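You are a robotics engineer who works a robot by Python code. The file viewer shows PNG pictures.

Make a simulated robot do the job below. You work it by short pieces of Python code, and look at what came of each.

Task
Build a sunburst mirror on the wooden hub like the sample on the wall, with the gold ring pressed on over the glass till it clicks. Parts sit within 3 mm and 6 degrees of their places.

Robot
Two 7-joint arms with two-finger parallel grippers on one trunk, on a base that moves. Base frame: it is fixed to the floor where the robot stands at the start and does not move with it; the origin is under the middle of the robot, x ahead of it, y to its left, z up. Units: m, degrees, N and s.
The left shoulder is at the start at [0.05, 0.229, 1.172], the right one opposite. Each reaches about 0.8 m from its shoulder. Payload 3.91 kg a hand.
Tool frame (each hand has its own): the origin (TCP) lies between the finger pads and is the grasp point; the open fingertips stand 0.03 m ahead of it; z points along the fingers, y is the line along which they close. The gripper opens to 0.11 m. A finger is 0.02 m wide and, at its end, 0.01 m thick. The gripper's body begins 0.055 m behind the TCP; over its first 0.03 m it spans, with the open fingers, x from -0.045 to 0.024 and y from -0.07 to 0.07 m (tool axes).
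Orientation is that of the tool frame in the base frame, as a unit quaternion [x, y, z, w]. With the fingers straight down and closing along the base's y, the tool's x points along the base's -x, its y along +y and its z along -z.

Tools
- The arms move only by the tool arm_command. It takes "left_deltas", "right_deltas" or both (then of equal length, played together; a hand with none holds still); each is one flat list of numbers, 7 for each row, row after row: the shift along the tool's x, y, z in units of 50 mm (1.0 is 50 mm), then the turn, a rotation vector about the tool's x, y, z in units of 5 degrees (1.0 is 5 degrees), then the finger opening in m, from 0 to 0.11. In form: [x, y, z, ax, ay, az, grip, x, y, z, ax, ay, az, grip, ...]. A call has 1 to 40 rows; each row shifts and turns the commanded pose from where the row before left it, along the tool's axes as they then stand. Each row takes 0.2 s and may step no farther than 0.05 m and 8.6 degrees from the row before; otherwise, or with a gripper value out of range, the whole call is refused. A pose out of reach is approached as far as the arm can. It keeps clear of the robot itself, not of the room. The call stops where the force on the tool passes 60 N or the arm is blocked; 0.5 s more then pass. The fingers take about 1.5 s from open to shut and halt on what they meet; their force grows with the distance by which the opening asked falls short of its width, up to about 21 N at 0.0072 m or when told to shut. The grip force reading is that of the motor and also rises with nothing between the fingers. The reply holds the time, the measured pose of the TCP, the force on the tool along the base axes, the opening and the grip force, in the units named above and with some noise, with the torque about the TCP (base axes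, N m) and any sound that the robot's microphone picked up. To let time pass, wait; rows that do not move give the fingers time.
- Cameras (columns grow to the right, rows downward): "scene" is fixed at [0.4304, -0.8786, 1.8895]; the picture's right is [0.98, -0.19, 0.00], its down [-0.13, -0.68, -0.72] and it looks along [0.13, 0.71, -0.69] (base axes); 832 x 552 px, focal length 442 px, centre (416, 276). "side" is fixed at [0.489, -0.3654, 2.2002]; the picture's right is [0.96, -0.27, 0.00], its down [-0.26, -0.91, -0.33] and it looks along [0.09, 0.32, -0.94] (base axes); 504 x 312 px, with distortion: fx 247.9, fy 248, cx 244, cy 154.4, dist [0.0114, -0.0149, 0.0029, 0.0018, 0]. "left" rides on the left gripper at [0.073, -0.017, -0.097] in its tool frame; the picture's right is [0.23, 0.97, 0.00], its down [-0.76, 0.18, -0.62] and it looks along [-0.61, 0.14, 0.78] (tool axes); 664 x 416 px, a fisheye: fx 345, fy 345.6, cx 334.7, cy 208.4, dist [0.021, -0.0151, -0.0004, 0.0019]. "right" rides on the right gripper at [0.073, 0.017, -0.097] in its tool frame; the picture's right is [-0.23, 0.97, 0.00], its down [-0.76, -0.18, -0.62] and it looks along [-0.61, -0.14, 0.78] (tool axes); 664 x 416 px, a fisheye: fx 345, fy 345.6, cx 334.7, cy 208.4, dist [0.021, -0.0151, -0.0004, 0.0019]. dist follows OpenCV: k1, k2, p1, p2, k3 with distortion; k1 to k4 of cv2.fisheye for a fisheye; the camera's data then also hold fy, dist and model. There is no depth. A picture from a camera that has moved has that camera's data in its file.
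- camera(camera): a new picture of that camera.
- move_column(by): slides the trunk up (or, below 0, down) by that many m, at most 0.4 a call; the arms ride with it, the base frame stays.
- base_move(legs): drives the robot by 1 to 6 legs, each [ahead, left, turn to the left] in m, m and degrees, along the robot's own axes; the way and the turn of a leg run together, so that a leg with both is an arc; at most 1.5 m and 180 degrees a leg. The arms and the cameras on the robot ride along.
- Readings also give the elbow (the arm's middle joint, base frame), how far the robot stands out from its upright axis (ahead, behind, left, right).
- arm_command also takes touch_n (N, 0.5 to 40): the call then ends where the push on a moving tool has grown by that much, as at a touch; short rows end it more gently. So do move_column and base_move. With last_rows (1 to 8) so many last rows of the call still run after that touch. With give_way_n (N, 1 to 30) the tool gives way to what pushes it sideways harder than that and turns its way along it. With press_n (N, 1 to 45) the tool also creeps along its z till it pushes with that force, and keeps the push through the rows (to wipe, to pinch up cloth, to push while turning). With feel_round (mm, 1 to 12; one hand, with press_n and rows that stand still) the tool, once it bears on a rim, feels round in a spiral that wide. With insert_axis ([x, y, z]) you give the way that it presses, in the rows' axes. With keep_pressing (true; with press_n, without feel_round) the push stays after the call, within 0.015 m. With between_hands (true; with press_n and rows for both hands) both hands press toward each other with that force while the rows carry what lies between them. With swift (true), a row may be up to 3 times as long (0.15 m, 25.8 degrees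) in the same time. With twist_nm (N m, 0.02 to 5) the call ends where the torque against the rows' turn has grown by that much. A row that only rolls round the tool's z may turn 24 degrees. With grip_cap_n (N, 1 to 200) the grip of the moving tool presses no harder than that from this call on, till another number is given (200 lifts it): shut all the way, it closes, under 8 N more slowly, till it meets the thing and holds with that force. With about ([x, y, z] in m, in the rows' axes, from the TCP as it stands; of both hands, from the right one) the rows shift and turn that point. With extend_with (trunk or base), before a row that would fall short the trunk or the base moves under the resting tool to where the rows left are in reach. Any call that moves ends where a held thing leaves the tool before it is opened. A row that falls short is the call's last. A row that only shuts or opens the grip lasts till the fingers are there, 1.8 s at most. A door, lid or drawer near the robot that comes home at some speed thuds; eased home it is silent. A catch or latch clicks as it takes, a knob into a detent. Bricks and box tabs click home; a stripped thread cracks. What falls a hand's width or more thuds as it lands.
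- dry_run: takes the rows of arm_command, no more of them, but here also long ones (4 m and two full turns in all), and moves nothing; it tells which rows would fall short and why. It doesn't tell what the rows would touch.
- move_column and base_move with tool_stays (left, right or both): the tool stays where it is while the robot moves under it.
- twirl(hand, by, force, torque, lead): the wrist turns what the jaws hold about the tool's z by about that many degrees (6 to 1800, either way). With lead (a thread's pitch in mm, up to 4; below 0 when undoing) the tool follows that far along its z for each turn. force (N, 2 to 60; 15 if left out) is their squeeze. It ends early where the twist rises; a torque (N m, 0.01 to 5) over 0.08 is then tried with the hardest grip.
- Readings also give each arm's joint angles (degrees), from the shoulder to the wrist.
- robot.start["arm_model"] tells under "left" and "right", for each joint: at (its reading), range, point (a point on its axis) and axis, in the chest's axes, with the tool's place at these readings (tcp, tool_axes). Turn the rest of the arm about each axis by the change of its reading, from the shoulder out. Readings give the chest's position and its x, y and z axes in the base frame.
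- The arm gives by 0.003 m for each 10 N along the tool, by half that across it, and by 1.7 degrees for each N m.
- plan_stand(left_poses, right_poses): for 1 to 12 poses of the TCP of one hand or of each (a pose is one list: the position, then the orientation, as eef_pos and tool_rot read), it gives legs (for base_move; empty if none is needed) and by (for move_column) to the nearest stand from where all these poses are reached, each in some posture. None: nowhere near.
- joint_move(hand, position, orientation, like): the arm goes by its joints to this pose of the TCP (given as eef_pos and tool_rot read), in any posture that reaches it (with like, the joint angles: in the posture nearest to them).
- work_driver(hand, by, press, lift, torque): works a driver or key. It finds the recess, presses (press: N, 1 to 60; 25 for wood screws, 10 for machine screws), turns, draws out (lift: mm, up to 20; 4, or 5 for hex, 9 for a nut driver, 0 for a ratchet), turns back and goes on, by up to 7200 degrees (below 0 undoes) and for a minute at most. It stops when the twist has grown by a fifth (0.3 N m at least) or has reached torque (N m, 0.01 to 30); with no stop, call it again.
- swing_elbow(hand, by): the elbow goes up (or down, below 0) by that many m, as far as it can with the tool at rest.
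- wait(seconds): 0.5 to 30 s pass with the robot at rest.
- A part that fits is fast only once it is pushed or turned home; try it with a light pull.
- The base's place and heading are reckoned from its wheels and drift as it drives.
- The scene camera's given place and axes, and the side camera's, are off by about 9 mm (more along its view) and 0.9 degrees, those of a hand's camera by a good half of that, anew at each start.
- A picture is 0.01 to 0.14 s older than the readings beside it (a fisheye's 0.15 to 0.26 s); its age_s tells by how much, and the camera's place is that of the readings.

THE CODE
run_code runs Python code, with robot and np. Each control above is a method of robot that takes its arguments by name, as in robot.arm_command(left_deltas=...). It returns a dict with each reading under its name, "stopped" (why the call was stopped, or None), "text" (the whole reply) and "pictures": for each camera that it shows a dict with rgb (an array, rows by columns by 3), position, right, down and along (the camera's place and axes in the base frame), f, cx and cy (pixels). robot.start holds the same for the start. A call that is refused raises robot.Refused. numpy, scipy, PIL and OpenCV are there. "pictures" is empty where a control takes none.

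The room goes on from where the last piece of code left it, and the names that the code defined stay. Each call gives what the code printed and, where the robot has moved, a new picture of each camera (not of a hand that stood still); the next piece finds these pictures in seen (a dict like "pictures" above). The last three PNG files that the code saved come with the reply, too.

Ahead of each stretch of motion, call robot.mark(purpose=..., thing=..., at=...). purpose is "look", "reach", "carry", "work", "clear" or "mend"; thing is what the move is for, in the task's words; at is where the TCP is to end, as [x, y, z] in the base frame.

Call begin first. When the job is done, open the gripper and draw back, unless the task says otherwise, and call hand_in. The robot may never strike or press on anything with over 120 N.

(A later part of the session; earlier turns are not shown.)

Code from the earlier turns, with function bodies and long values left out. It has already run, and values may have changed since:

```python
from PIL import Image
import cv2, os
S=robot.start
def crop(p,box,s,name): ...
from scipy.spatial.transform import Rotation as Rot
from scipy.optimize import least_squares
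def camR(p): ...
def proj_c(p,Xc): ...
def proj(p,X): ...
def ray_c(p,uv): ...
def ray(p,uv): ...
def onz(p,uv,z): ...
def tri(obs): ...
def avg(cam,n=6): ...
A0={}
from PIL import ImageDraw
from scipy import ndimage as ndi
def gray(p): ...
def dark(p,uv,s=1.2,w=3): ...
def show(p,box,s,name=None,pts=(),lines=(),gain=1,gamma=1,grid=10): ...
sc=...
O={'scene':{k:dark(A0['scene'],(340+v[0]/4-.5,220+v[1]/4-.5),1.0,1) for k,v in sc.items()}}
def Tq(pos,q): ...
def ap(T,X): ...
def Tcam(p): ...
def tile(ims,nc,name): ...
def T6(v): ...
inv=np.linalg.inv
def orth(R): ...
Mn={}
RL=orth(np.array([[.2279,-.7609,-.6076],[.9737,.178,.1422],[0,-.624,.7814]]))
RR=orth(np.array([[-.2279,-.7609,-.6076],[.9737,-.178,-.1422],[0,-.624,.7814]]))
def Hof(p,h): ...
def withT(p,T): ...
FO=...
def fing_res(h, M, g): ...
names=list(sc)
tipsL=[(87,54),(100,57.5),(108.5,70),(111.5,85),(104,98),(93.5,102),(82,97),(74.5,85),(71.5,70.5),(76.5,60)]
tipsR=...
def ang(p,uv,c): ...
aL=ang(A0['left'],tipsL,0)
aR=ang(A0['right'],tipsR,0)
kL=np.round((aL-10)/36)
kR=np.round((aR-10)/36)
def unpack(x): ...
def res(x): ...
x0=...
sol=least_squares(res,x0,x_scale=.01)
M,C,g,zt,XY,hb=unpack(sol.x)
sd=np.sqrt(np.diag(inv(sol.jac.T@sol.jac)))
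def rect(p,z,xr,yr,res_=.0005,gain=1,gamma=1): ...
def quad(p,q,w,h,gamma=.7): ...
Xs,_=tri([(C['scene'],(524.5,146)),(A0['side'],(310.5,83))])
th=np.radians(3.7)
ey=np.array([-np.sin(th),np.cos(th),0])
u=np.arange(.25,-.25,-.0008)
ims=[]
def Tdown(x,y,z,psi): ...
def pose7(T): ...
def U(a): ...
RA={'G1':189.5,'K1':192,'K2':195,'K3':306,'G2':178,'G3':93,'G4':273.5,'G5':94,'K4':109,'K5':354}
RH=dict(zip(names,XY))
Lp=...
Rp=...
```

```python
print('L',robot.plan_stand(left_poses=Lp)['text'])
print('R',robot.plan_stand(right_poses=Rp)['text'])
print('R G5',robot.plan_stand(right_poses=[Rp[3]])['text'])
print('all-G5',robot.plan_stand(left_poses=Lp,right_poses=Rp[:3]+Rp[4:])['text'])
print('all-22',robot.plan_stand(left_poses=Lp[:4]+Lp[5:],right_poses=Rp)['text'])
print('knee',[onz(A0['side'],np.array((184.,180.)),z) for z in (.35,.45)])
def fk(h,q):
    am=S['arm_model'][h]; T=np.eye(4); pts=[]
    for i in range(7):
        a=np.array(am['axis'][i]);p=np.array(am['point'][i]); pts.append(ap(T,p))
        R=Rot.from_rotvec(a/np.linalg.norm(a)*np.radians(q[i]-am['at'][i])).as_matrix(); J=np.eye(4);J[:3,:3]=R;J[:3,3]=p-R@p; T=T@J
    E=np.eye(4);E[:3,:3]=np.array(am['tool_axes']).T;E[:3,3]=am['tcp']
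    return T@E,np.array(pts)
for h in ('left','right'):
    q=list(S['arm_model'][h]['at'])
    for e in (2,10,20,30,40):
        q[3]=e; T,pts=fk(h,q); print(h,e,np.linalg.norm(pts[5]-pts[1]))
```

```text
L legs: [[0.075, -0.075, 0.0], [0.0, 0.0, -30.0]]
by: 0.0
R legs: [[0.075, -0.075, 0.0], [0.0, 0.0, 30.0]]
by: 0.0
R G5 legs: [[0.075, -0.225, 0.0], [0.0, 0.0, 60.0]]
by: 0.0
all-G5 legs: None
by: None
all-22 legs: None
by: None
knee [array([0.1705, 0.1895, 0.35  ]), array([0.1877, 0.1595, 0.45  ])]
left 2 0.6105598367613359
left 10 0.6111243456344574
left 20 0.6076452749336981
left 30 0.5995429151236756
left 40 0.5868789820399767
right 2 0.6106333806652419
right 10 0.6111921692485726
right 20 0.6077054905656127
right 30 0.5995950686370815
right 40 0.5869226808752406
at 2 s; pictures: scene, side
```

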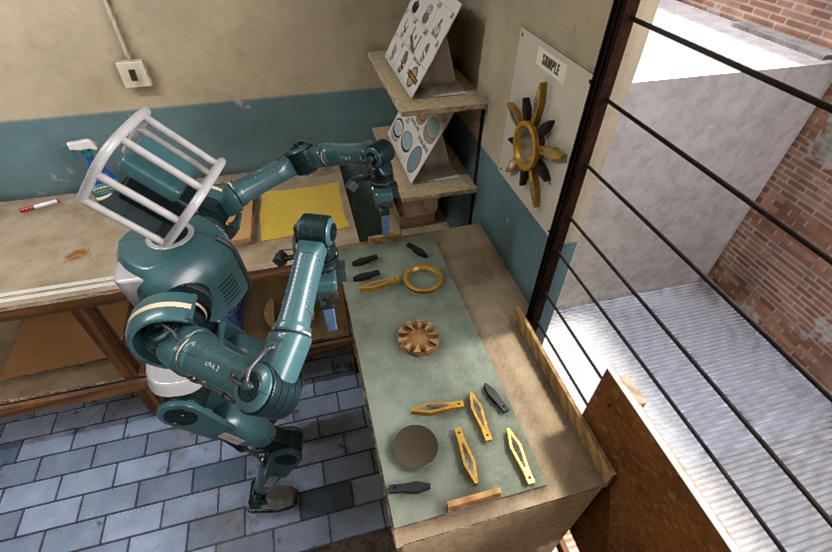

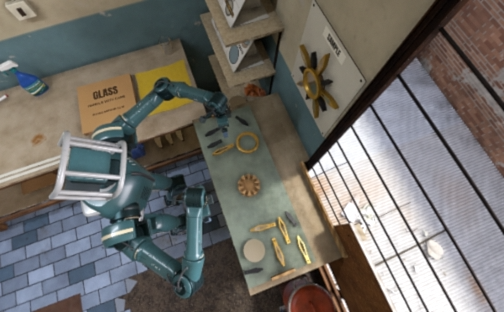

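```python
LOG=[]
def rep(r,hs=('left','right')):
    global last
    last=r; LOG.append({k:v for k,v in r.items() if k!='pictures'})
    s='t %.1f stop %s'%(r['time_s'],r['stopped'])
    for h in hs:
        T=Tq(r[h+'_eef_pos'],r[h+'_tool_rot'])
        s+='\n %s p %s psi %.1f z-axis %s F %s meanF %s Tq %s w %.4f gf %.1f q %s'%(h,r[h+'_eef_pos'],np.degrees(np.arctan2(T[1,0],T[0,0])),T[:2,2],r[h+'_wrist_force'],r.get(h+'_mean force'),r[h+'_torque'],r[h+'_gripper_width'],r[h+'_finger_force'],r[h+'_joint angles'])
    s+='\n chest %s'%r['chest position']
    known=('time_s','left_','right_','trunk','robot x','stands','chest')
    ex=[l for l in r['text'].split('\n') if not l.startswith(known)]
    print(s,ex)
robot.mark(purpose='reach',thing='gold ray',at=[0.515,0.125,0.927])
r=robot.base_move(legs=[[0.113,-0.131,6]]); rep(r); print(r['robot x, y, heading'],r['pictures'].keys())
A1={}
for c in ('left','right','scene'): A1[c],_=avg(c,6)
for h in ('left','right'): print(Hof(A1[h],h))
```

```text
t 3.4 stop None
 left p [0.6349, 0.0918, 1.1477] psi -174.2 z-axis [ 0.0001 -0.002 ] F [-0.5, 1.2, 0.5] meanF None Tq [-0.03, 0.05, 0.03] w 0.1099 gf 0.1 q [102.7, 27.7, -79.3, 72.3, -83.9, 109.1, -133.3]
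 right p [0.5077, -0.2808, 1.1954] psi -174.2 z-axis [0. 0.] F [0.0, 0.5, -0.7] meanF None Tq [-0.02, -0.01, 0.02] w 0.1102 gf 0.0 q [108.3, 46.5, -70.7, 109.5, -65.2, 115.2, -109.2]
 chest [0.1202, -0.1255, 1.1713] []
[0.1235, -0.1257, 5.7] dict_keys([])
[[-0.995  -0.0997 -0.      0.6354]
 [-0.0997  0.995  -0.0027  0.0908]
 [ 0.0003 -0.0027 -1.      1.1485]
 [ 0.      0.      0.      1.    ]]
[[-0.9948 -0.1014 -0.0002  0.5071]
 [-0.1014  0.9948  0.0019 -0.2776]
 [ 0.      0.0019 -1.      1.1954]
 [ 0.      0.      0.      1.    ]]
at 3 s; pictures: scene, right, left, side
```

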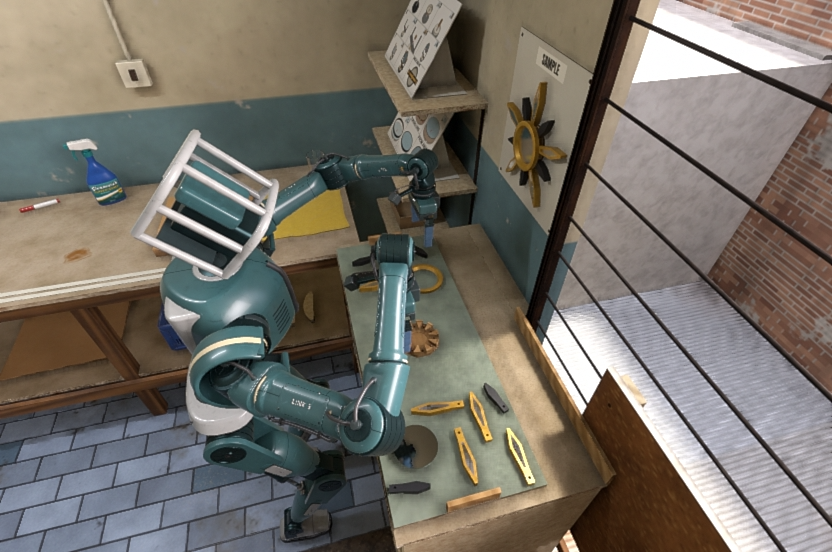

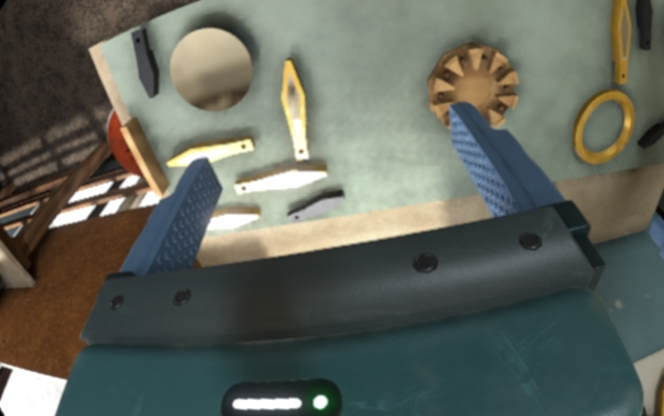

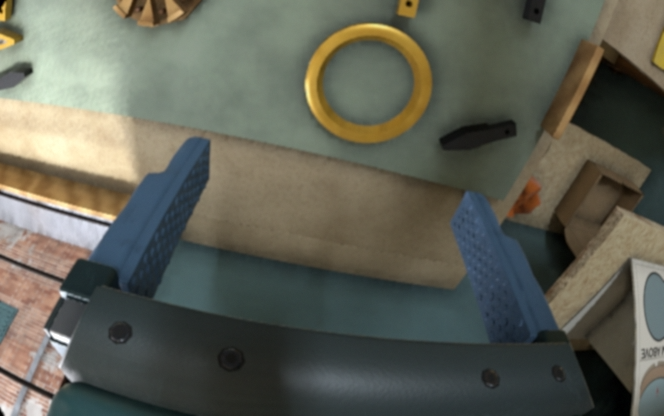

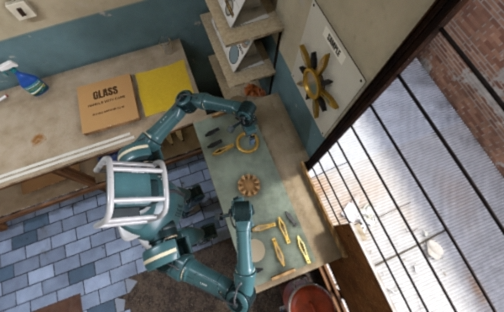

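```python
def onplane(p,uv,n,d):
    dd=ray(p,np.array(uv,float)); n=np.array(n,float); t=(d-p['position']@n)/(dd@n); return p['position']+dd*t[...,None]
q=withT(A0['left'],M['left']); print(onplane(q,[(201,138),(192,136.5),(184,142),(163,171),(148,173),(126,205),(110,227),(90,259)],[1,0,0],.0097))
q=withT(A0['right'],M['right']); print(onplane(q,[(456,102.5),(465,101),(474,106),(491,128),(506,129),(526,156),(554,191)],[1,0,0],.0097))
C1={h:withT(A1[h],Hof(A1[h],h)@M[h]) for h in M}; C1['scene']=withT(A1['scene'],Tcam(C['scene']))
rect(C1['right'],zt,(.42,.80),(-.6,-.02),.0005).save('a.png')
tile([rect(p,zt,(.57,.73),(.05,.21),.0003,gamma=.8) for p in (C['left'],C1['left'],C1['right'],C['scene'])],2,'b.png')
tile([rect(p,zt,(.44,.60),(-.53,-.35),.0003,gamma=.8) for p in (C['right'],C1['right'],C['scene'],A0['side'])],2,'c.png')
```

```text
[[ 0.0097 -0.0585  0.0294]
 [ 0.0097 -0.0624  0.0295]
 [ 0.0097 -0.0638  0.0243]
 [ 0.0097 -0.0638  0.0035]
 [ 0.0097 -0.0684  0.0009]
 [ 0.0097 -0.068  -0.0165]
 [ 0.0097 -0.0684 -0.0265]
 [ 0.0097 -0.0683 -0.039 ]]
[[ 0.0097  0.0583  0.0296]
 [ 0.0097  0.0624  0.0297]
 [ 0.0097  0.0642  0.0235]
 [ 0.0097  0.0635  0.0034]
 [ 0.0097  0.0686  0.0011]
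 [ 0.0097  0.0676 -0.0174]
 [ 0.0097  0.0677 -0.036 ]]
at 3 s; pictures: a.png, b.png, c.png
```

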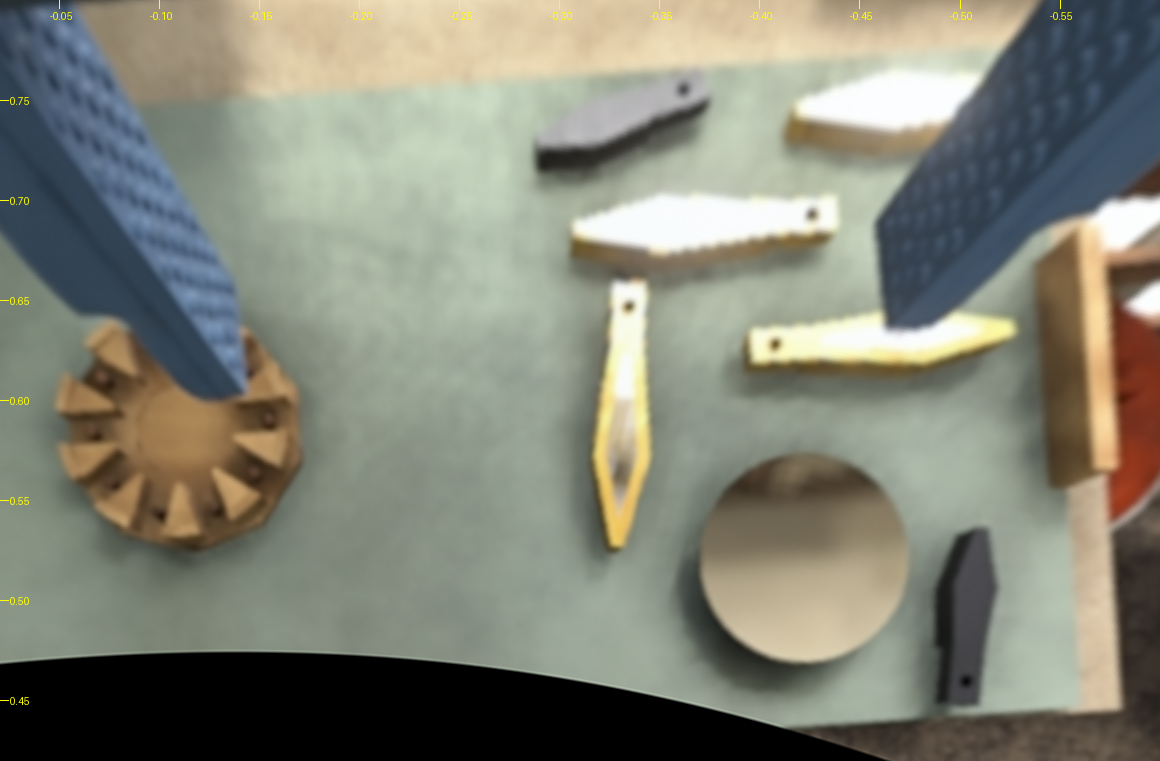

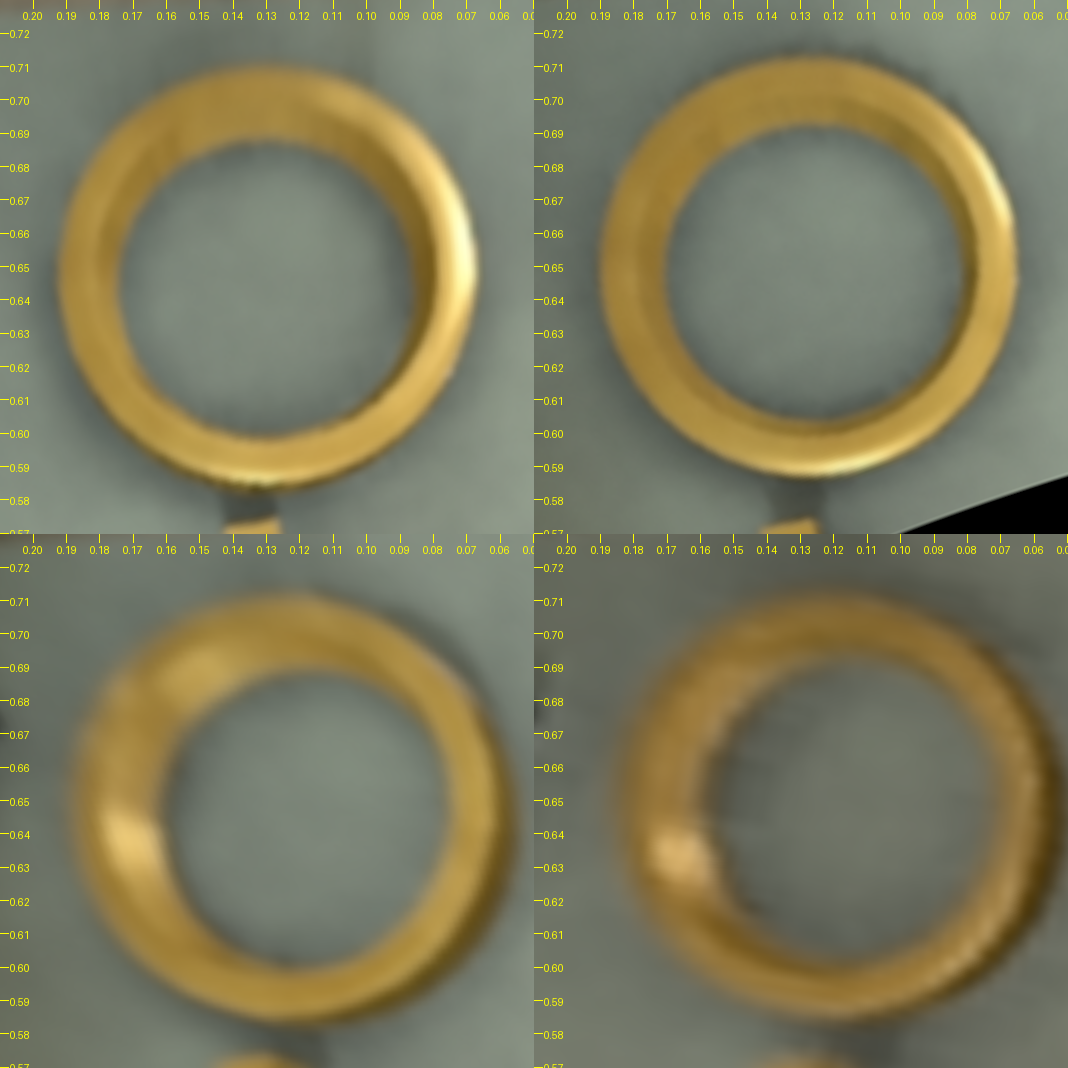

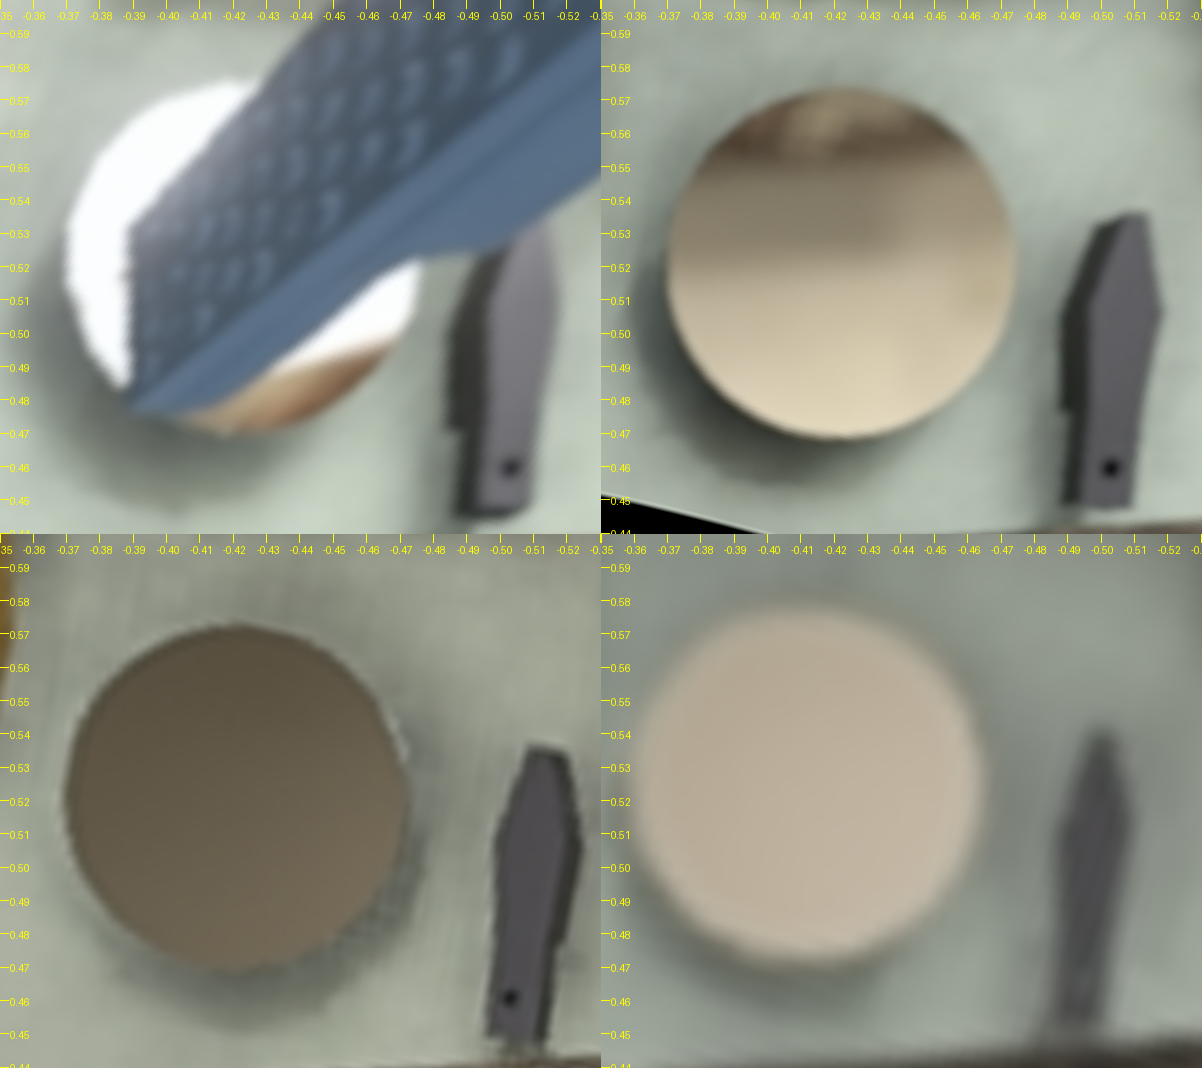

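```python
def psi_of(T): return np.degrees(np.arctan2(T[1,0],T[0,0]))
def wrap(a): return (a+180)%360-180
def Tread(h,r=None):
    r=r or last; return Tq(r[h+'_eef_pos'],r[h+'_tool_rot'])
def Tchest(r):
    T=np.eye(4); T[:3,:3]=orth(np.array(r['chest axes']).T); T[:3,3]=r['chest position']; return T
def Tfk(h,r=None):
    r=r or last; return Tchest(r)@fk(h,r[h+'_joint angles'])[0]
def Tmean(Ts):
    T=np.eye(4); T[:3,:3]=orth(np.mean([t[:3,:3] for t in Ts],0)); T[:3,3]=np.mean([t[:3,3] for t in Ts],0); return T
def rows_from(T0,Ts,gs):
    out=[];Tp=T0
    for T,g in zip(Ts,gs):
        D=inv(Tp)@T; out+=list(D[:3,3]/.05)+list(np.degrees(Rot.from_matrix(D[:3,:3]).as_rotvec())/5)+[g]; Tp=T
    return [float(v) for v in out]
def path(T0,wps,g0,vmax=.036,wmax=8.0,blend=.025):
    # wps: (x,y,z,dpsi from start,grip)
    p0=psi_of(T0); W=np.array([np.r_[T0[:3,3],0,g0]]+[np.array(w,float) for w in wps])
    pts=[W[0]]
    for i in range(1,len(W)-1):
        la=np.linalg.norm(W[i,:3]-W[i-1,:3]);lb=np.linalg.norm(W[i+1,:3]-W[i,:3])
        a=W[i]+(W[i-1]-W[i])*min(.5,blend/max(la,1e-6)); b=W[i]+(W[i+1]-W[i])*min(.5,blend/max(lb,1e-6))
        for t in np.linspace(0,1,12): pts.append((1-t)**2*a+2*t*(1-t)*W[i]+t*t*b)
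    pts.append(W[-1]); pts=np.array(pts); d=np.diff(pts,axis=0)
    s=np.r_[0,np.cumsum(np.maximum(np.linalg.norm(d[:,:3],axis=1)/vmax,np.abs(d[:,3])/wmax)+1e-9)]
    n=2
    while True:
        k=np.arange(n); v=np.minimum(1,np.minimum(k+.7,n-k-.3)/2.7)
        if v.sum()>=s[-1]: break
        n+=1
    ss=np.cumsum(v)/v.sum()*s[-1]; Q=np.array([np.interp(ss,s,pts[:,j]) for j in range(5)]).T
    return [Tdown(q[0],q[1],q[2],p0+q[3]) for q in Q],[float(np.clip(g,0,.11)) for g in Q[:,4]]
CUR={h:Tmean([Tread(h),Hof(A1[h],h),Tfk(h)]) for h in M}; GR={'left':.11,'right':.11}
for h in M: print(Tread(h)[:3,3],Hof(A1[h],h)[:3,3],Tfk(h)[:3,3])
def go(h,wps,dry=False,hold=0,pk={},**kw):
    Ts,gs=path(CUR[h],wps,GR[h],**pk); Ts+=[Ts[-1]]*hold; gs+=[gs[-1]]*hold
    rows=rows_from(CUR[h],Ts,gs)
    if dry:
        r=robot.dry_run(**{h+'_deltas':rows}); print(len(Ts),'rows:',r['text']); return r
    r=robot.arm_command(**{h+'_deltas':rows},**kw); CUR[h]=Ts[-1]; GR[h]=gs[-1]; rep(r,(h,))
    print(' cmd',CUR[h][:3,3],'%.2f'%psi_of(CUR[h]),'fk',Tfk(h)[:3,3],'%.2f'%psi_of(Tfk(h)))
    return r
V={}
def snap(h,name,n=5):
    p,_=avg(h,n); p['h']=h; p['Hc']=Hof(p,h); p['Hr']=Tread(h); p['Hf']=Tfk(h); p['Hcmd']=CUR[h].copy(); p['w']=last[h+'_gripper_width']; V[name]=p
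    print(name,'cam-hand',p['Hc'][:3,3],'%.2f'%psi_of(p['Hc']),p['Hc'][:2,2]); return p
def world(p,H=None):
    H=Tmean([p['Hc'],p['Hr']]) if H is None else H
    return withT(p,H@M[p['h']])
gp=RH['K5']+.042*U(354)
wp=[(gp[0],gp[1],1.02,wrap(174-psi_of(CUR['right'])),.04),(gp[0],gp[1],.972,wrap(174-psi_of(CUR['right'])),.038)]
go('right',wp,dry=True)
robot.mark(purpose='reach',thing='black ray',at=[gp[0],gp[1],.927])
r=go('right',wp); print(r['pictures'].keys()); p=snap('right','K5h')
rect(world(p),zt,(.43,.60),(-.58,-.36),.0002,gamma=.7).save('a.png')
```

```text
[0.6349 0.0918 1.1477] [0.6354 0.0908 1.1485] [0.6351 0.0914 1.1477]
[ 0.5077 -0.2808  1.1954] [ 0.5071 -0.2776  1.1954] [ 0.5066 -0.2809  1.1946]
12 rows: every row is in reach
t 6.2 stop None
 right p [0.5023, -0.5082, 0.9708] psi 174.0 z-axis [-0.0001 -0.002 ] F [-1.4, -0.4, 0.1] meanF None Tq [-0.01, 0.02, 0.03] w 0.0387 gf 0.1 q [90.4, 91.0, -92.5, 118.3, -91.2, 88.3, -141.0]
 chest [0.1227, -0.126, 1.1726] ["right joints allow a turn about the tool's z of: [310.0, -30.0]"]
 cmd [ 0.502  -0.5077  0.972 ] 174.00 fk [ 0.5036 -0.5097  0.9718] 174.14
dict_keys([])
K5h cam-hand [ 0.5033 -0.5068  0.9707] 174.16 [-0.0014 -0.0042]
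at 6 s; pictures: scene, right, side, a.png
```

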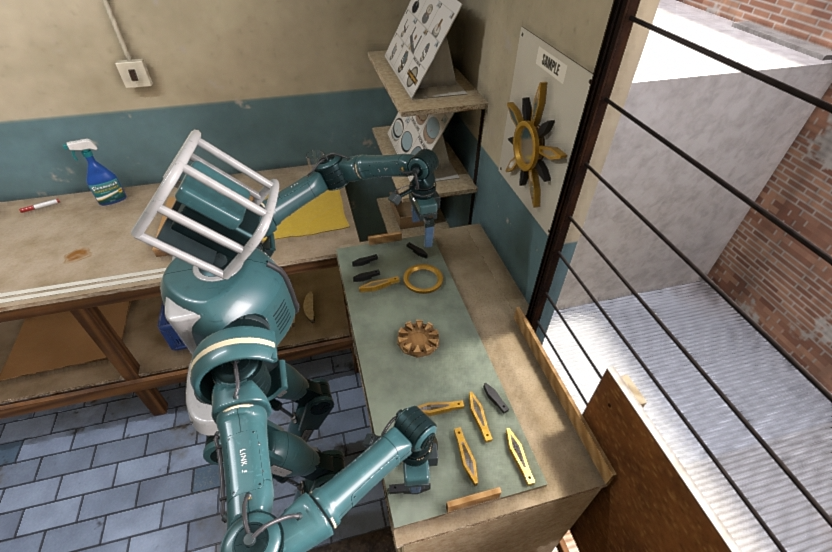

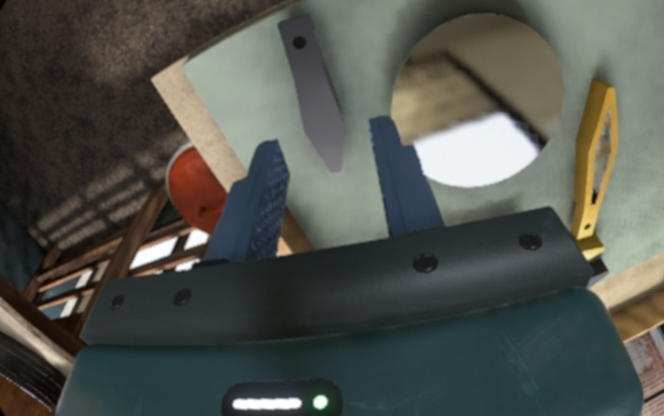

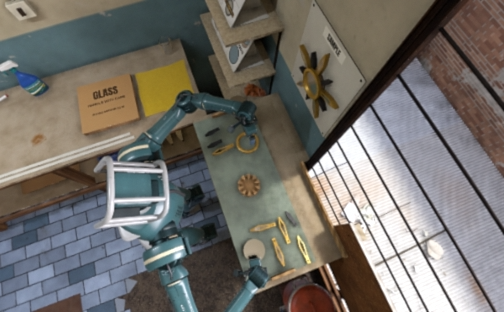

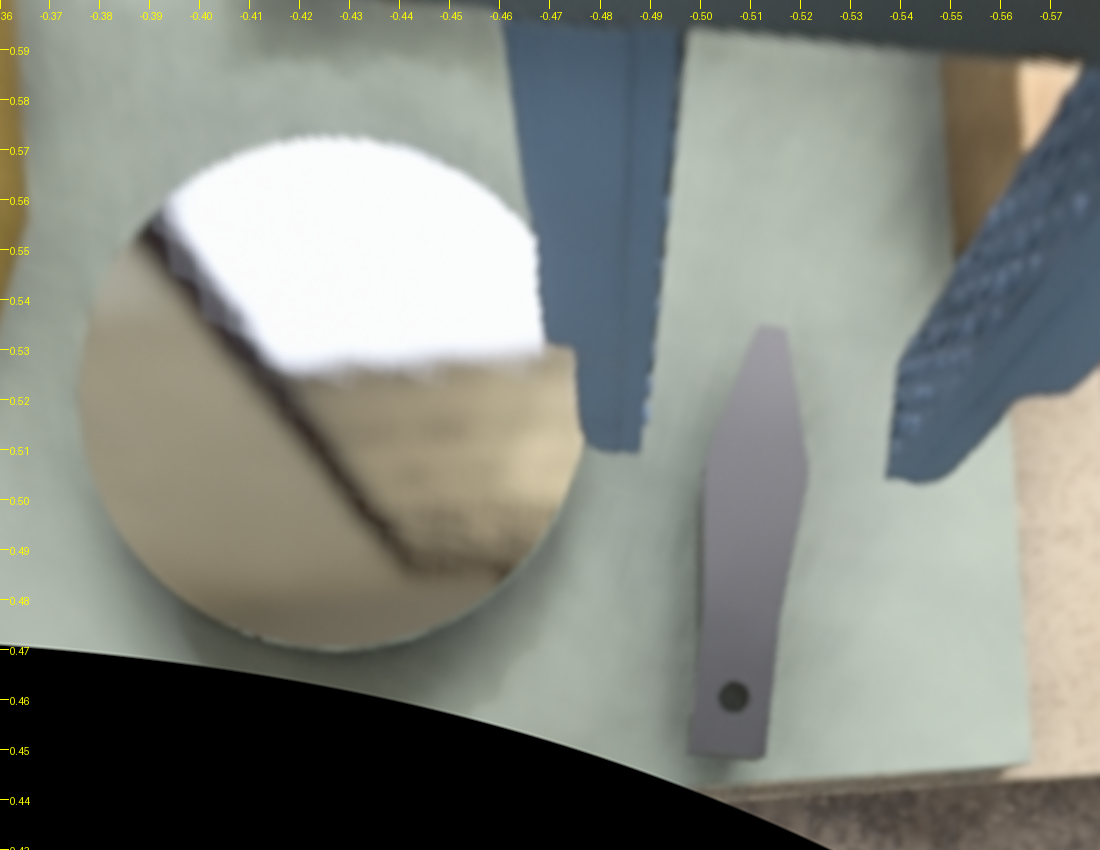

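```python
# ---- edge based model fitting ----
def prism(poly,z0,z1):
    poly=np.asarray(poly,float); e=np.roll(poly,-1,0)-poly
    if np.sum(poly[:,0]*e[:,1]-poly[:,1]*e[:,0])<0: poly=poly[::-1]; e=np.roll(poly,-1,0)-poly
    n=np.c_[e[:,1],-e[:,0],np.zeros(len(e))]; n/=np.linalg.norm(n,axis=1,keepdims=True); d=np.sum(n[:,:2]*poly,1)
    return np.r_[n,[[0,0,1],[0,0,-1]]],np.r_[d,z1,-z0]
def xf(T,s): n=s[0]@T[:3,:3].T; return n,s[1]+n@T[:3,3]
def box(x0,x1,y0,y1,z0,z1): return prism([(x0,y0),(x1,y0),(x1,y1),(x0,y1)],z0,z1)
def hidden(c,X,solids,eps=1e-4):
    out=np.zeros(len(X),bool); D=X-c
    for n,d in solids:
        a=D@n.T; b=(d-eps)-n@c
        with np.errstate(divide='ignore',invalid='ignore'): t=b/a
        lo=np.max(np.where(a<0,t,0),1); hi=np.min(np.where(a>0,t,1),1); out|=(np.maximum(lo,0)<np.minimum(hi,1))
    return out
def hand_solids(w,m=.0012):
    return [box(-.01-m,.01+m,w/2-m,w/2+.0095+m,-.06,.03+m),box(-.01-m,.01+m,-w/2-.0095-m,-w/2+m,-.06,.03+m),
            box(-.01-m,.01+m,w/2,w/2+.014+m,-.06,.004+m),box(-.01-m,.01+m,-w/2-.014-m,-w/2,-.06,.004+m),box(-.045,.0245,-.075,.075,-.2,-.054)]
def Tz(x,y,z,a):
    T=np.eye(4);c,s=np.cos(a),np.sin(a);T[:2,:2]=[[c,-s],[s,c]];T[:3,3]=x,y,z;return T
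# ray frame: origin at hole on the top face, x to the tip. sh: butt, half tang, x neck, x widest, half widest, x tip, half tip, hole r, thickness, tang thickness
SH={'K':np.array([-.012,.0076,.02,.047,.0105,.075,.003,.003,.017,.009]),'G':np.array([-.012,.0076,.02,.074,.0135,.119,.003,.003,.017,.009])}
def seg(a,b,n,m=.12):
    t=np.linspace(m,1-m,n)[:,None]; a=np.array(a,float);b=np.array(b,float); d=(b-a)/np.linalg.norm(b-a); return np.c_[a+(b-a)*t,np.tile(d,(n,1))]
def circ(x,y,z,r,n):
    a=np.arange(n)*2*np.pi/n; return np.c_[x+r*np.cos(a),y+r*np.sin(a),np.full(n,z),-np.sin(a),np.cos(a),np.zeros(n)]
def ray_edges(s):
    b,ht,xn,xw,hw,xt,hp,rh,th,tt=s; E=[circ(0,0,0,rh,10)]
    for z1,z2 in ((0,0),(-tt,-th)):
        E+=[seg((b,-ht,z1),(b,ht,z1),4,.2),seg((xt,-hp,z2),(xt,hp,z2),2,.35)]
        for g in (-1,1): E+=[seg((b,g*ht,z1),(xn,g*ht,z1),8),seg((xn,g*ht,z2),(xw,g*hw,z2),9),seg((xw,g*hw,z2),(xt,g*hp,z2),9)]
    return np.vstack(E)
def ray_solids(s):
    b,ht,xn,xw,hw,xt,hp,rh,th,tt=s
    return [box(b,xn+.0003,-ht,ht,-tt,0),prism([(xn,-ht),(xw,-hw),(xt,-hp),(xt,hp),(xw,hw),(xn,ht)],-th,0)]
def apE(T,E): return np.c_[ap(T,E[:,:3]),E[:,3:]@T[:3,:3].T]
def measure(p,E,solids,R=3,amb=2.2,gmin=3.,sig=.6):
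    X=E[:,:3]; uv=proj(p,X); t=proj(p,X+E[:,3:]*1e-4)-uv; t/=np.linalg.norm(t,axis=1,keepdims=True)+1e-12; n=np.c_[-t[:,1],t[:,0]]
    Hh,Ww=p['rgb'].shape[:2]
    ok=(uv[:,0]>3)&(uv[:,0]<Ww-4)&(uv[:,1]>3)&(uv[:,1]<Hh-4)&(((X-p['position'])@p['along'])>0); ok[ok]&=~hidden(p['position'],X[ok],solids)
    idx=np.where(ok)[0]
    if len(idx)==0: return idx,np.zeros((0,2)),np.zeros((0,2)),np.zeros(0)
    u,tt,nn,Xi,Di=uv[idx],t[idx],n[idx],X[idx],E[idx,3:]
    d=u[None]-u[:,None]; dn=np.abs(np.einsum('ijk,ik->ij',d,nn)); dt=np.abs(np.einsum('ijk,ik->ij',d,tt))
    d3=Xi[None]-Xi[:,None]; off=np.linalg.norm(d3-np.einsum('ijk,ik->ij',d3,Di)[...,None]*Di[:,None],axis=2)
    near=np.where((dt<5)&(off>.0015)&(np.abs(tt@tt.T)>.9),dn,99).min(1)
    img=ndi.gaussian_filter(p['rgbf'],(sig,sig,0)); ss=np.arange(-R-1,R+1.01,.25); pr=0
    for k in (-1,0,1):
        q=(u[:,None]+ss[None,:,None]*nn[:,None]+k*tt[:,None]).astype(np.float32)
        pr=pr+np.stack([ndi.map_coordinates(img[...,c],[q[...,1],q[...,0]],order=1,mode='nearest') for c in range(3)],-1)/3
    g=np.linalg.norm(ndi.gaussian_filter1d(pr,2,axis=1,order=1,mode='nearest'),axis=2)*4/1.73
    pk=(g[:,1:-1]>g[:,:-2])&(g[:,1:-1]>=g[:,2:]); lim=np.minimum(R,near*.55)
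    sc_=np.where(pk&(np.abs(ss[1:-1])[None]<=lim[:,None]),g[:,1:-1]*np.exp(-.5*(ss[1:-1]/(.7*R))**2),0); j=sc_.argmax(1)+1; i=np.arange(len(idx))
    den=g[i,j-1]-2*g[i,j]+g[i,j+1]; s=ss[j]+.25*.5*(g[i,j-1]-g[i,j+1])/np.where(np.abs(den)<1e-9,-1,den)
    good=(sc_.max(1)>0)&(g[i,j]>gmin)&(near>amb)
    w=np.clip(g[i,j]/12,.3,1)*np.where(pr.min(2).max(1)>245,.3,1)
    return idx[good],(u+s[:,None]*nn)[good],nn[good],w[good]
def eres(p,X,m): return np.sum((proj(p,X[m[0],:3])-m[1])*m[2],1)*m[3]
# views for the global fit
for h in M:
    A0[h].update(h=h,Hc=Hof(A0[h],h),Hr=Tread(h,S),Hf=Tfk(h,S),w=.11); V[h+'0']=A0[h]
    A1[h].update(h=h,Hc=Hof(A1[h],h),Hr=Tread(h,LOG[0]),Hf=Tfk(h,LOG[0]),w=.11); V[h+'1']=A1[h]
PO={'left0':O['left'],'right0':O['right']}
for v in ('left1','right1','K5h'):
    p=world(V[v]); PO[v]={}
    for k in names:
        X=np.r_[RH[k],zt]+([0,-.003,0] if v=='K5h' else 0); uv=proj(p,X)
        if 5<uv[0]<658 and 4<uv[1]<410 and not hidden(p['position'],X[None],[xf(V[v]['Hr'],s) for s in hand_solids(V[v]['w'])])[0]:
            dist=np.linalg.norm(X-p['position']); PO[v][k]=dark(p,uv,max(1.2,.7/dist),3); print(v,k,PO[v][k],PO[v][k]-uv)
show(V['K5h'],(240,0,664,290),3,'a.png',PO['K5h'].values(),gamma=.7,grid=20)
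show(V['right1'],(110,0,664,250),2.5,'b.png',PO['right1'].values(),gamma=.7,grid=20)
```

```text
left1 K2 [536.0676  10.8018] [-0.2564  0.0697]
left1 K3 [506.8117 131.7347] [-0.2252 -0.7814]
right1 G1 [622.9271  75.5486] [0.0977 0.1857]
right1 K1 [647.6347  42.3445] [0.2143 0.4951]
right1 G2 [300.6853 151.0042] [-0.7954  1.207 ]
right1 G3 [243.2946 187.9547] [-0.7673  1.4527]
right1 G4 [243.0378 146.0806] [-1.2251  0.6299]
right1 K4 [296.2483 217.083 ] [-0.693   1.5138]
right1 K5 [137.3994  40.0547] [-1.1959  0.264 ]
K5h K5 [298.7049  42.5604] [-0.7218  1.5878]
at 6 s; pictures: a.png, b.png
```

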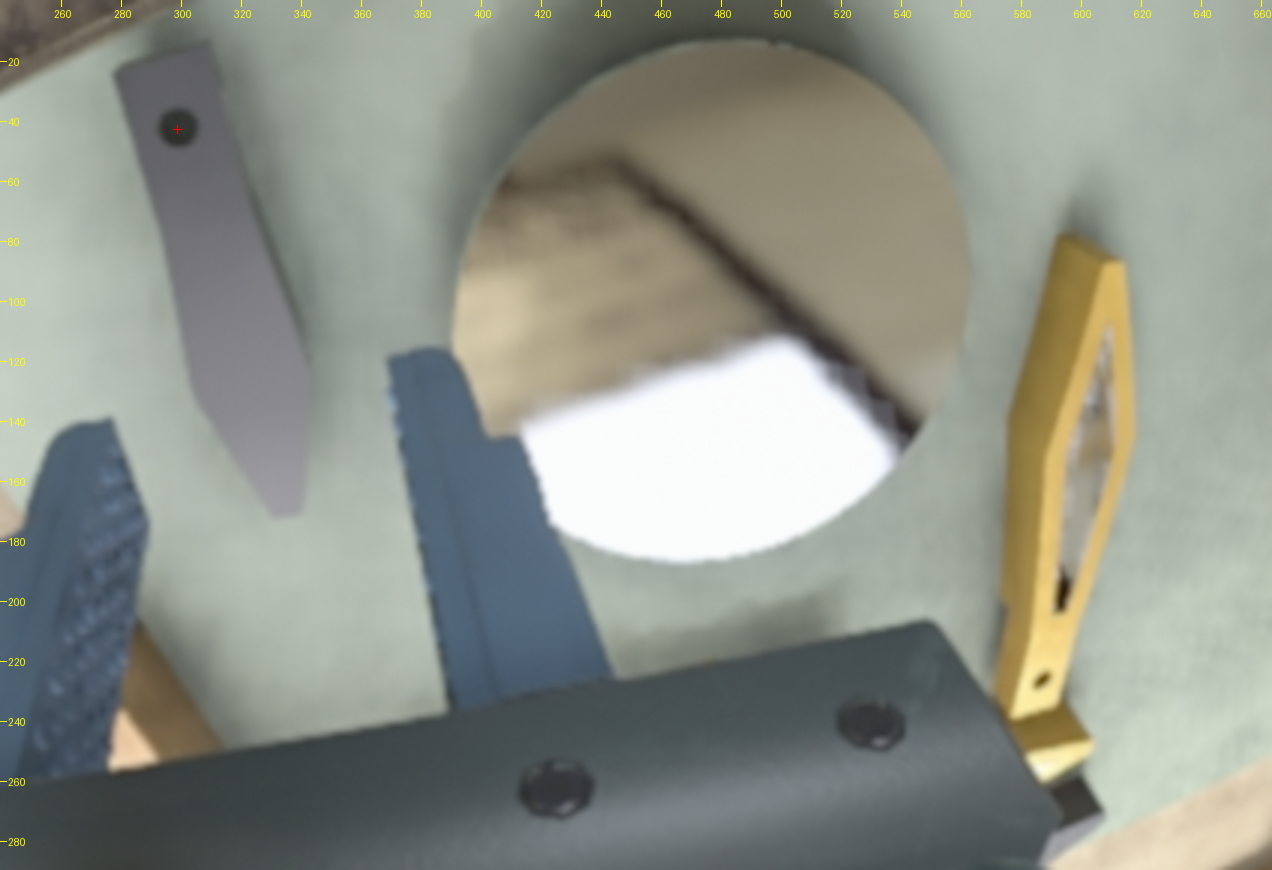

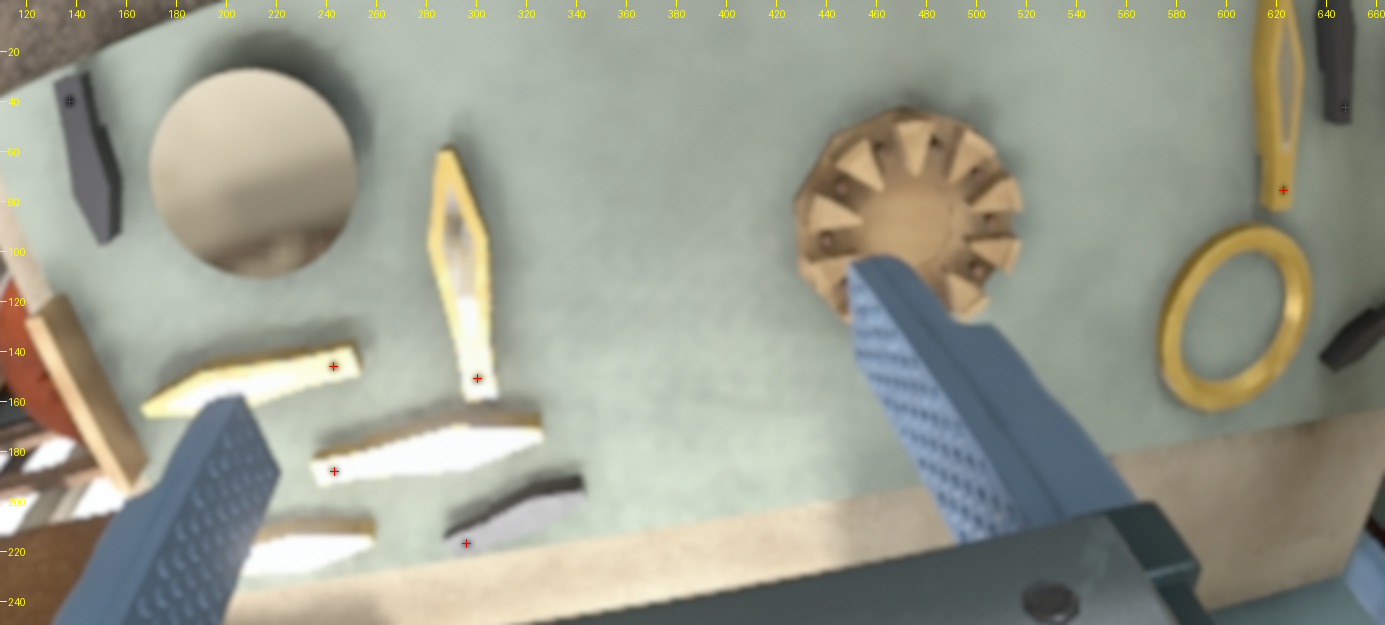

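```python
def solve(Pm,blocks,free=None,iters=6):
    keys=[k for k in Pm if any(k in b[0] for b in blocks) and (free is None or k in free)]; off={};n=0
    for k in keys: off[k]=n;n+=len(Pm[k])
    for it in range(iters):
        Hs=np.zeros((n,n));gv=np.zeros(n);cost=0;cnt=0
        for ks,f,rob in blocks:
            r=np.ravel(f(Pm))
            if len(r)==0: continue
            w=1/np.sqrt(1+(r/2)**2) if rob else np.ones(len(r)); J=[];ix=[]
            for k in ks:
                if k not in off: continue
                for j in range(len(Pm[k])):
                    Pm[k][j]+=1e-6; J.append((np.ravel(f(Pm))-r)/1e-6); Pm[k][j]-=1e-6; ix.append(off[k]+j)
            cost+=np.sum((r*w)**2);cnt+=len(r)
            if not ix: continue
            J=np.array(J)*w; Hs[np.ix_(ix,ix)]+=J@J.T; gv[ix]+=J@(r*w)
        Hs+=np.eye(n)*1.; dx=-np.linalg.solve(Hs,gv)
        for k in keys: Pm[k]=Pm[k]+dx[off[k]:off[k]+len(Pm[k])]
    sd=np.sqrt(np.diag(inv(Hs))); return {k:sd[off[k]:off[k]+len(Pm[k])] for k in keys},cost,cnt
def prior(k,mu,sg): 
    mu=np.array(mu,float);sg=np.array(sg,float); return ([k],lambda P:(P[k]-mu)/sg,False)
Pm={'Mleft':sol.x[:6].copy(),'Mright':sol.x[6:12].copy(),'scene':sol.x[12:18].copy(),'g':sol.x[18:25].copy(),'base0':np.zeros(3),'zt':np.array([zt]),
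    'shK':SH['K'].copy(),'shG':SH['G'].copy(),'glass':np.array([.521,-.423,.911,.052])}
for k in names: Pm[k]=np.r_[RH[k],np.radians(RA[k])]
def Hview(P,v):
    p=V[v]
    if 'H' not in p: p['H']=Tmean([p['Hc'],p['Hr']])
    H=p['H']@T6(P['v_'+v])
    return Tz(P['base0'][0],P['base0'][1],0,P['base0'][2])@H if v in('left0','right0') else H
def Mof(P,h): return Mn[h]@T6(P['M'+h])
def cam(P,v):
    if v=='scene': return withT(A0['scene'],Tcam(A0['scene'])@T6(P['scene']))
    return withT(V[v],Hview(P,v)@Mof(P,V[v]['h']))
def vkeys(v): return ['scene'] if v=='scene' else ['M'+V[v]['h'],'v_'+v]+(['base0'] if v in('left0','right0') else [])
def camR(p): return np.array([p['right'],p['down'],p['along']],float).T
def Tcam(p):
    T=np.eye(4); T[:3,:3]=orth(camR(p)); T[:3,3]=p['position']; return T
def Tray(P,k): return Tz(P[k][0],P[k][1],P['zt'][0],P[k][2])
_c={}
def cached(f,s):
    key=(f,s.tobytes())
    if key not in _c:
        if len(_c)>3000:_c.clear()
        _c[key]=f(s)
    return _c[key]
def obj(P,k):
    if k=='glass': return circ(*P[k],60)
    return apE(Tray(P,k),cached(ray_edges,P['sh'+k[0]]))
def okeys(k): return ['glass'] if k=='glass' else [k,'zt','sh'+k[0]]
def osol(P,k): return [] if k=='glass' else [xf(Tray(P,k),s) for s in ray_solids(P['sh'+k[0]])]
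PO['K5h']={'K5':np.array([299.,42.2]),'G2':dark(V['K5h'],(587,226),1.6,2)}; PO['scene']=O['scene']
SEE={v:names+['glass'] for v in PO}
def base_blocks():
    B=[prior('Mleft',0,[.006]*3+[.009]*3),prior('Mright',0,[.006]*3+[.009]*3),prior('scene',0,[.009,.009,.015]+[.016]*3),prior('base0',0,[.003,.003,.005]),
       prior('g',[.01,.03,.055,.023,-.06,.025,.045],[.001,.0007,.0004,1,1,1,1]),prior('shK',SH['K'],.004),prior('shG',SH['G'],.004),
       (['shK','shG'],lambda P:(P['shK']-P['shG'])[[0,1,7,8,9]]/.0002,False)]
    for h in ('left','right'): B.append((['M'+h,'g'],lambda P,h=h:fing_res(h,Mof(P,h),P['g']),True))
    for v in V:
        Pm.setdefault('v_'+v,np.zeros(6)); B.append(prior('v_'+v,0,[.0009]*3+[.002]*3))
    for v in PO:
        for k,uv in PO[v].items(): B.append((vkeys(v)+[k,'zt'],lambda P,v=v,k=k,uv=uv:(proj(cam(P,v),np.r_[P[k][:2],P['zt']])-uv)/(.25 if k[0]=='G' or v not in('scene','right0','right1') else .6),True))
    return B
def edge_blocks(R=3):
    B=[]
    for v in SEE:
        p=cam(Pm,v); so=sum([osol(Pm,k) for k in SEE[v]],[])
        if v!='scene': so+=[xf(Hview(Pm,v),s) for s in hand_solids(V[v]['w'])]
        for k in SEE[v]:
            m=measure(p,obj(Pm,k),so,R)
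            if len(m[0])>3: B.append((vkeys(v)+okeys(k),lambda P,v=v,k=k,m=m:eres(cam(P,v),obj(P,k),m)/(.9 if v=='scene' or v[-1] in '01' else .5),True))
    return B
sd,c,n=solve(Pm,base_blocks()); print(c,n,Pm['zt'],sd['zt'])
for R_ in (4,3,2):
    sd,c,n=solve(Pm,base_blocks()+edge_blocks(R_),iters=3); print(c,n)
for k in Pm: print(k,Pm[k],sd[k])
def overlay(v,box_,s,name=None,gamma=.7):
    p=cam(Pm,v); so=sum([osol(Pm,k) for k in SEE[v]],[]); E=np.vstack([obj(Pm,k) for k in SEE[v]])
    return dots(p,E,so,box_,s,name,gamma)
def dots(p,E,so,box_,s,name=None,gamma=.7):
    E=E[~hidden(p['position'],E[:,:3],so)]; im=show(p,box_,s,gamma=gamma,grid=20); d=ImageDraw.Draw(im)
    for q in proj(p,E[:,:3]):
        x,y=(q[0]+.5-box_[0])*s,(q[1]+.5-box_[1])*s; d.rectangle([x-1,y-1,x,y],fill=(255,0,0))
    if name: im.save(name)
    return im
overlay('K5h',(240,0,664,290),3,'a.png')
```

```text
38.81093101185512 191 [0.9059] [0.0017]
326.95049235638004 2330
259.02928646622973 2476
244.96065922393933 2484
Mleft [-0.0014 -0.0092  0.0041  0.0076 -0.0054  0.0024] [0.0002 0.0006 0.0011 0.0025 0.0016 0.0013]
Mright [ 0.0027  0.0055 -0.0031 -0.0033  0.0056  0.0026] [0.0002 0.0005 0.0012 0.0018 0.0014 0.0012]
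scene [-0.0003 -0.006  -0.0089  0.0008  0.0051 -0.0053] [0.0033 0.0036 0.0025 0.0026 0.0025 0.0024]
g [ 0.0094  0.03    0.0548  0.0227 -0.0625  0.0248  0.0452] [0.0001 0.0007 0.0004 0.0004 0.001  0.0002 0.0004]
base0 [-0.0007  0.0004  0.0003] [0.001  0.0013 0.0016]
zt [0.9061] [0.0015]
shK [-0.0122  0.008   0.0181  0.0482  0.011   0.0777  0.0029  0.003   0.0171  0.0118] [0.0002 0.0001 0.0014 0.0006 0.0001 0.0003 0.0002 0.0001 0.0002 0.0003]
shG [-0.0124  0.0084  0.0174  0.0742  0.0144  0.12    0.0034  0.0027  0.0173  0.0118] [0.0002 0.0001 0.0021 0.0008 0.0001 0.0004 0.0002 0.0001 0.0002 0.0003]
glass [ 0.5218 -0.4247  0.9086  0.0522] [0.0009 0.0007 0.0015 0.0002]
G1 [0.5608 0.1346 3.3151] [0.0011 0.001  0.0035]
K1 [0.5036 0.178  3.3219] [0.0011 0.0011 0.007 ]
K2 [0.5068 0.2556 3.3751] [0.0011 0.0012 0.0065]
K3 [0.6402 0.2947 5.3509] [0.0013 0.0014 0.0049]
G2 [ 0.6482 -0.337   3.0969] [0.001  0.0006 0.0025]
G3 [ 0.6944 -0.429   1.6348] [0.0012 0.0008 0.0043]
G4 [ 0.6295 -0.4106  4.7796] [0.001  0.0007 0.0037]
G5 [ 0.756  -0.5406  1.6446] [0.0014 0.0011 0.0074]
K4 [ 0.757  -0.3644  1.9283] [0.0013 0.0008 0.0069]
K5 [ 0.4605 -0.5076  6.1836] [0.0009 0.0008 0.0027]
v_K5h [ 0.0011 -0.     -0.0024 -0.002   0.001  -0.0005] [0.0007 0.0007 0.0006 0.0017 0.0017 0.0014]
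v_left0 [0.0005 0.0009 0.0003 0.0017 0.0002 0.0001] [0.0007 0.0008 0.0006 0.0014 0.0018 0.0016]
v_left1 [-0.0002  0.0007  0.0005 -0.0011 -0.0006 -0.0004] [0.0007 0.0008 0.0005 0.0014 0.0018 0.0015]
v_right0 [-0.0005 -0.0009  0.0002  0.0009 -0.001   0.0015] [0.0007 0.0007 0.0005 0.0013 0.0015 0.0015]
v_right1 [-0.001  -0.001   0.0015  0.0006  0.0007 -0.    ] [0.0006 0.0006 0.0005 0.0012 0.0015 0.0013]
at 6 s; pictures: a.png
```

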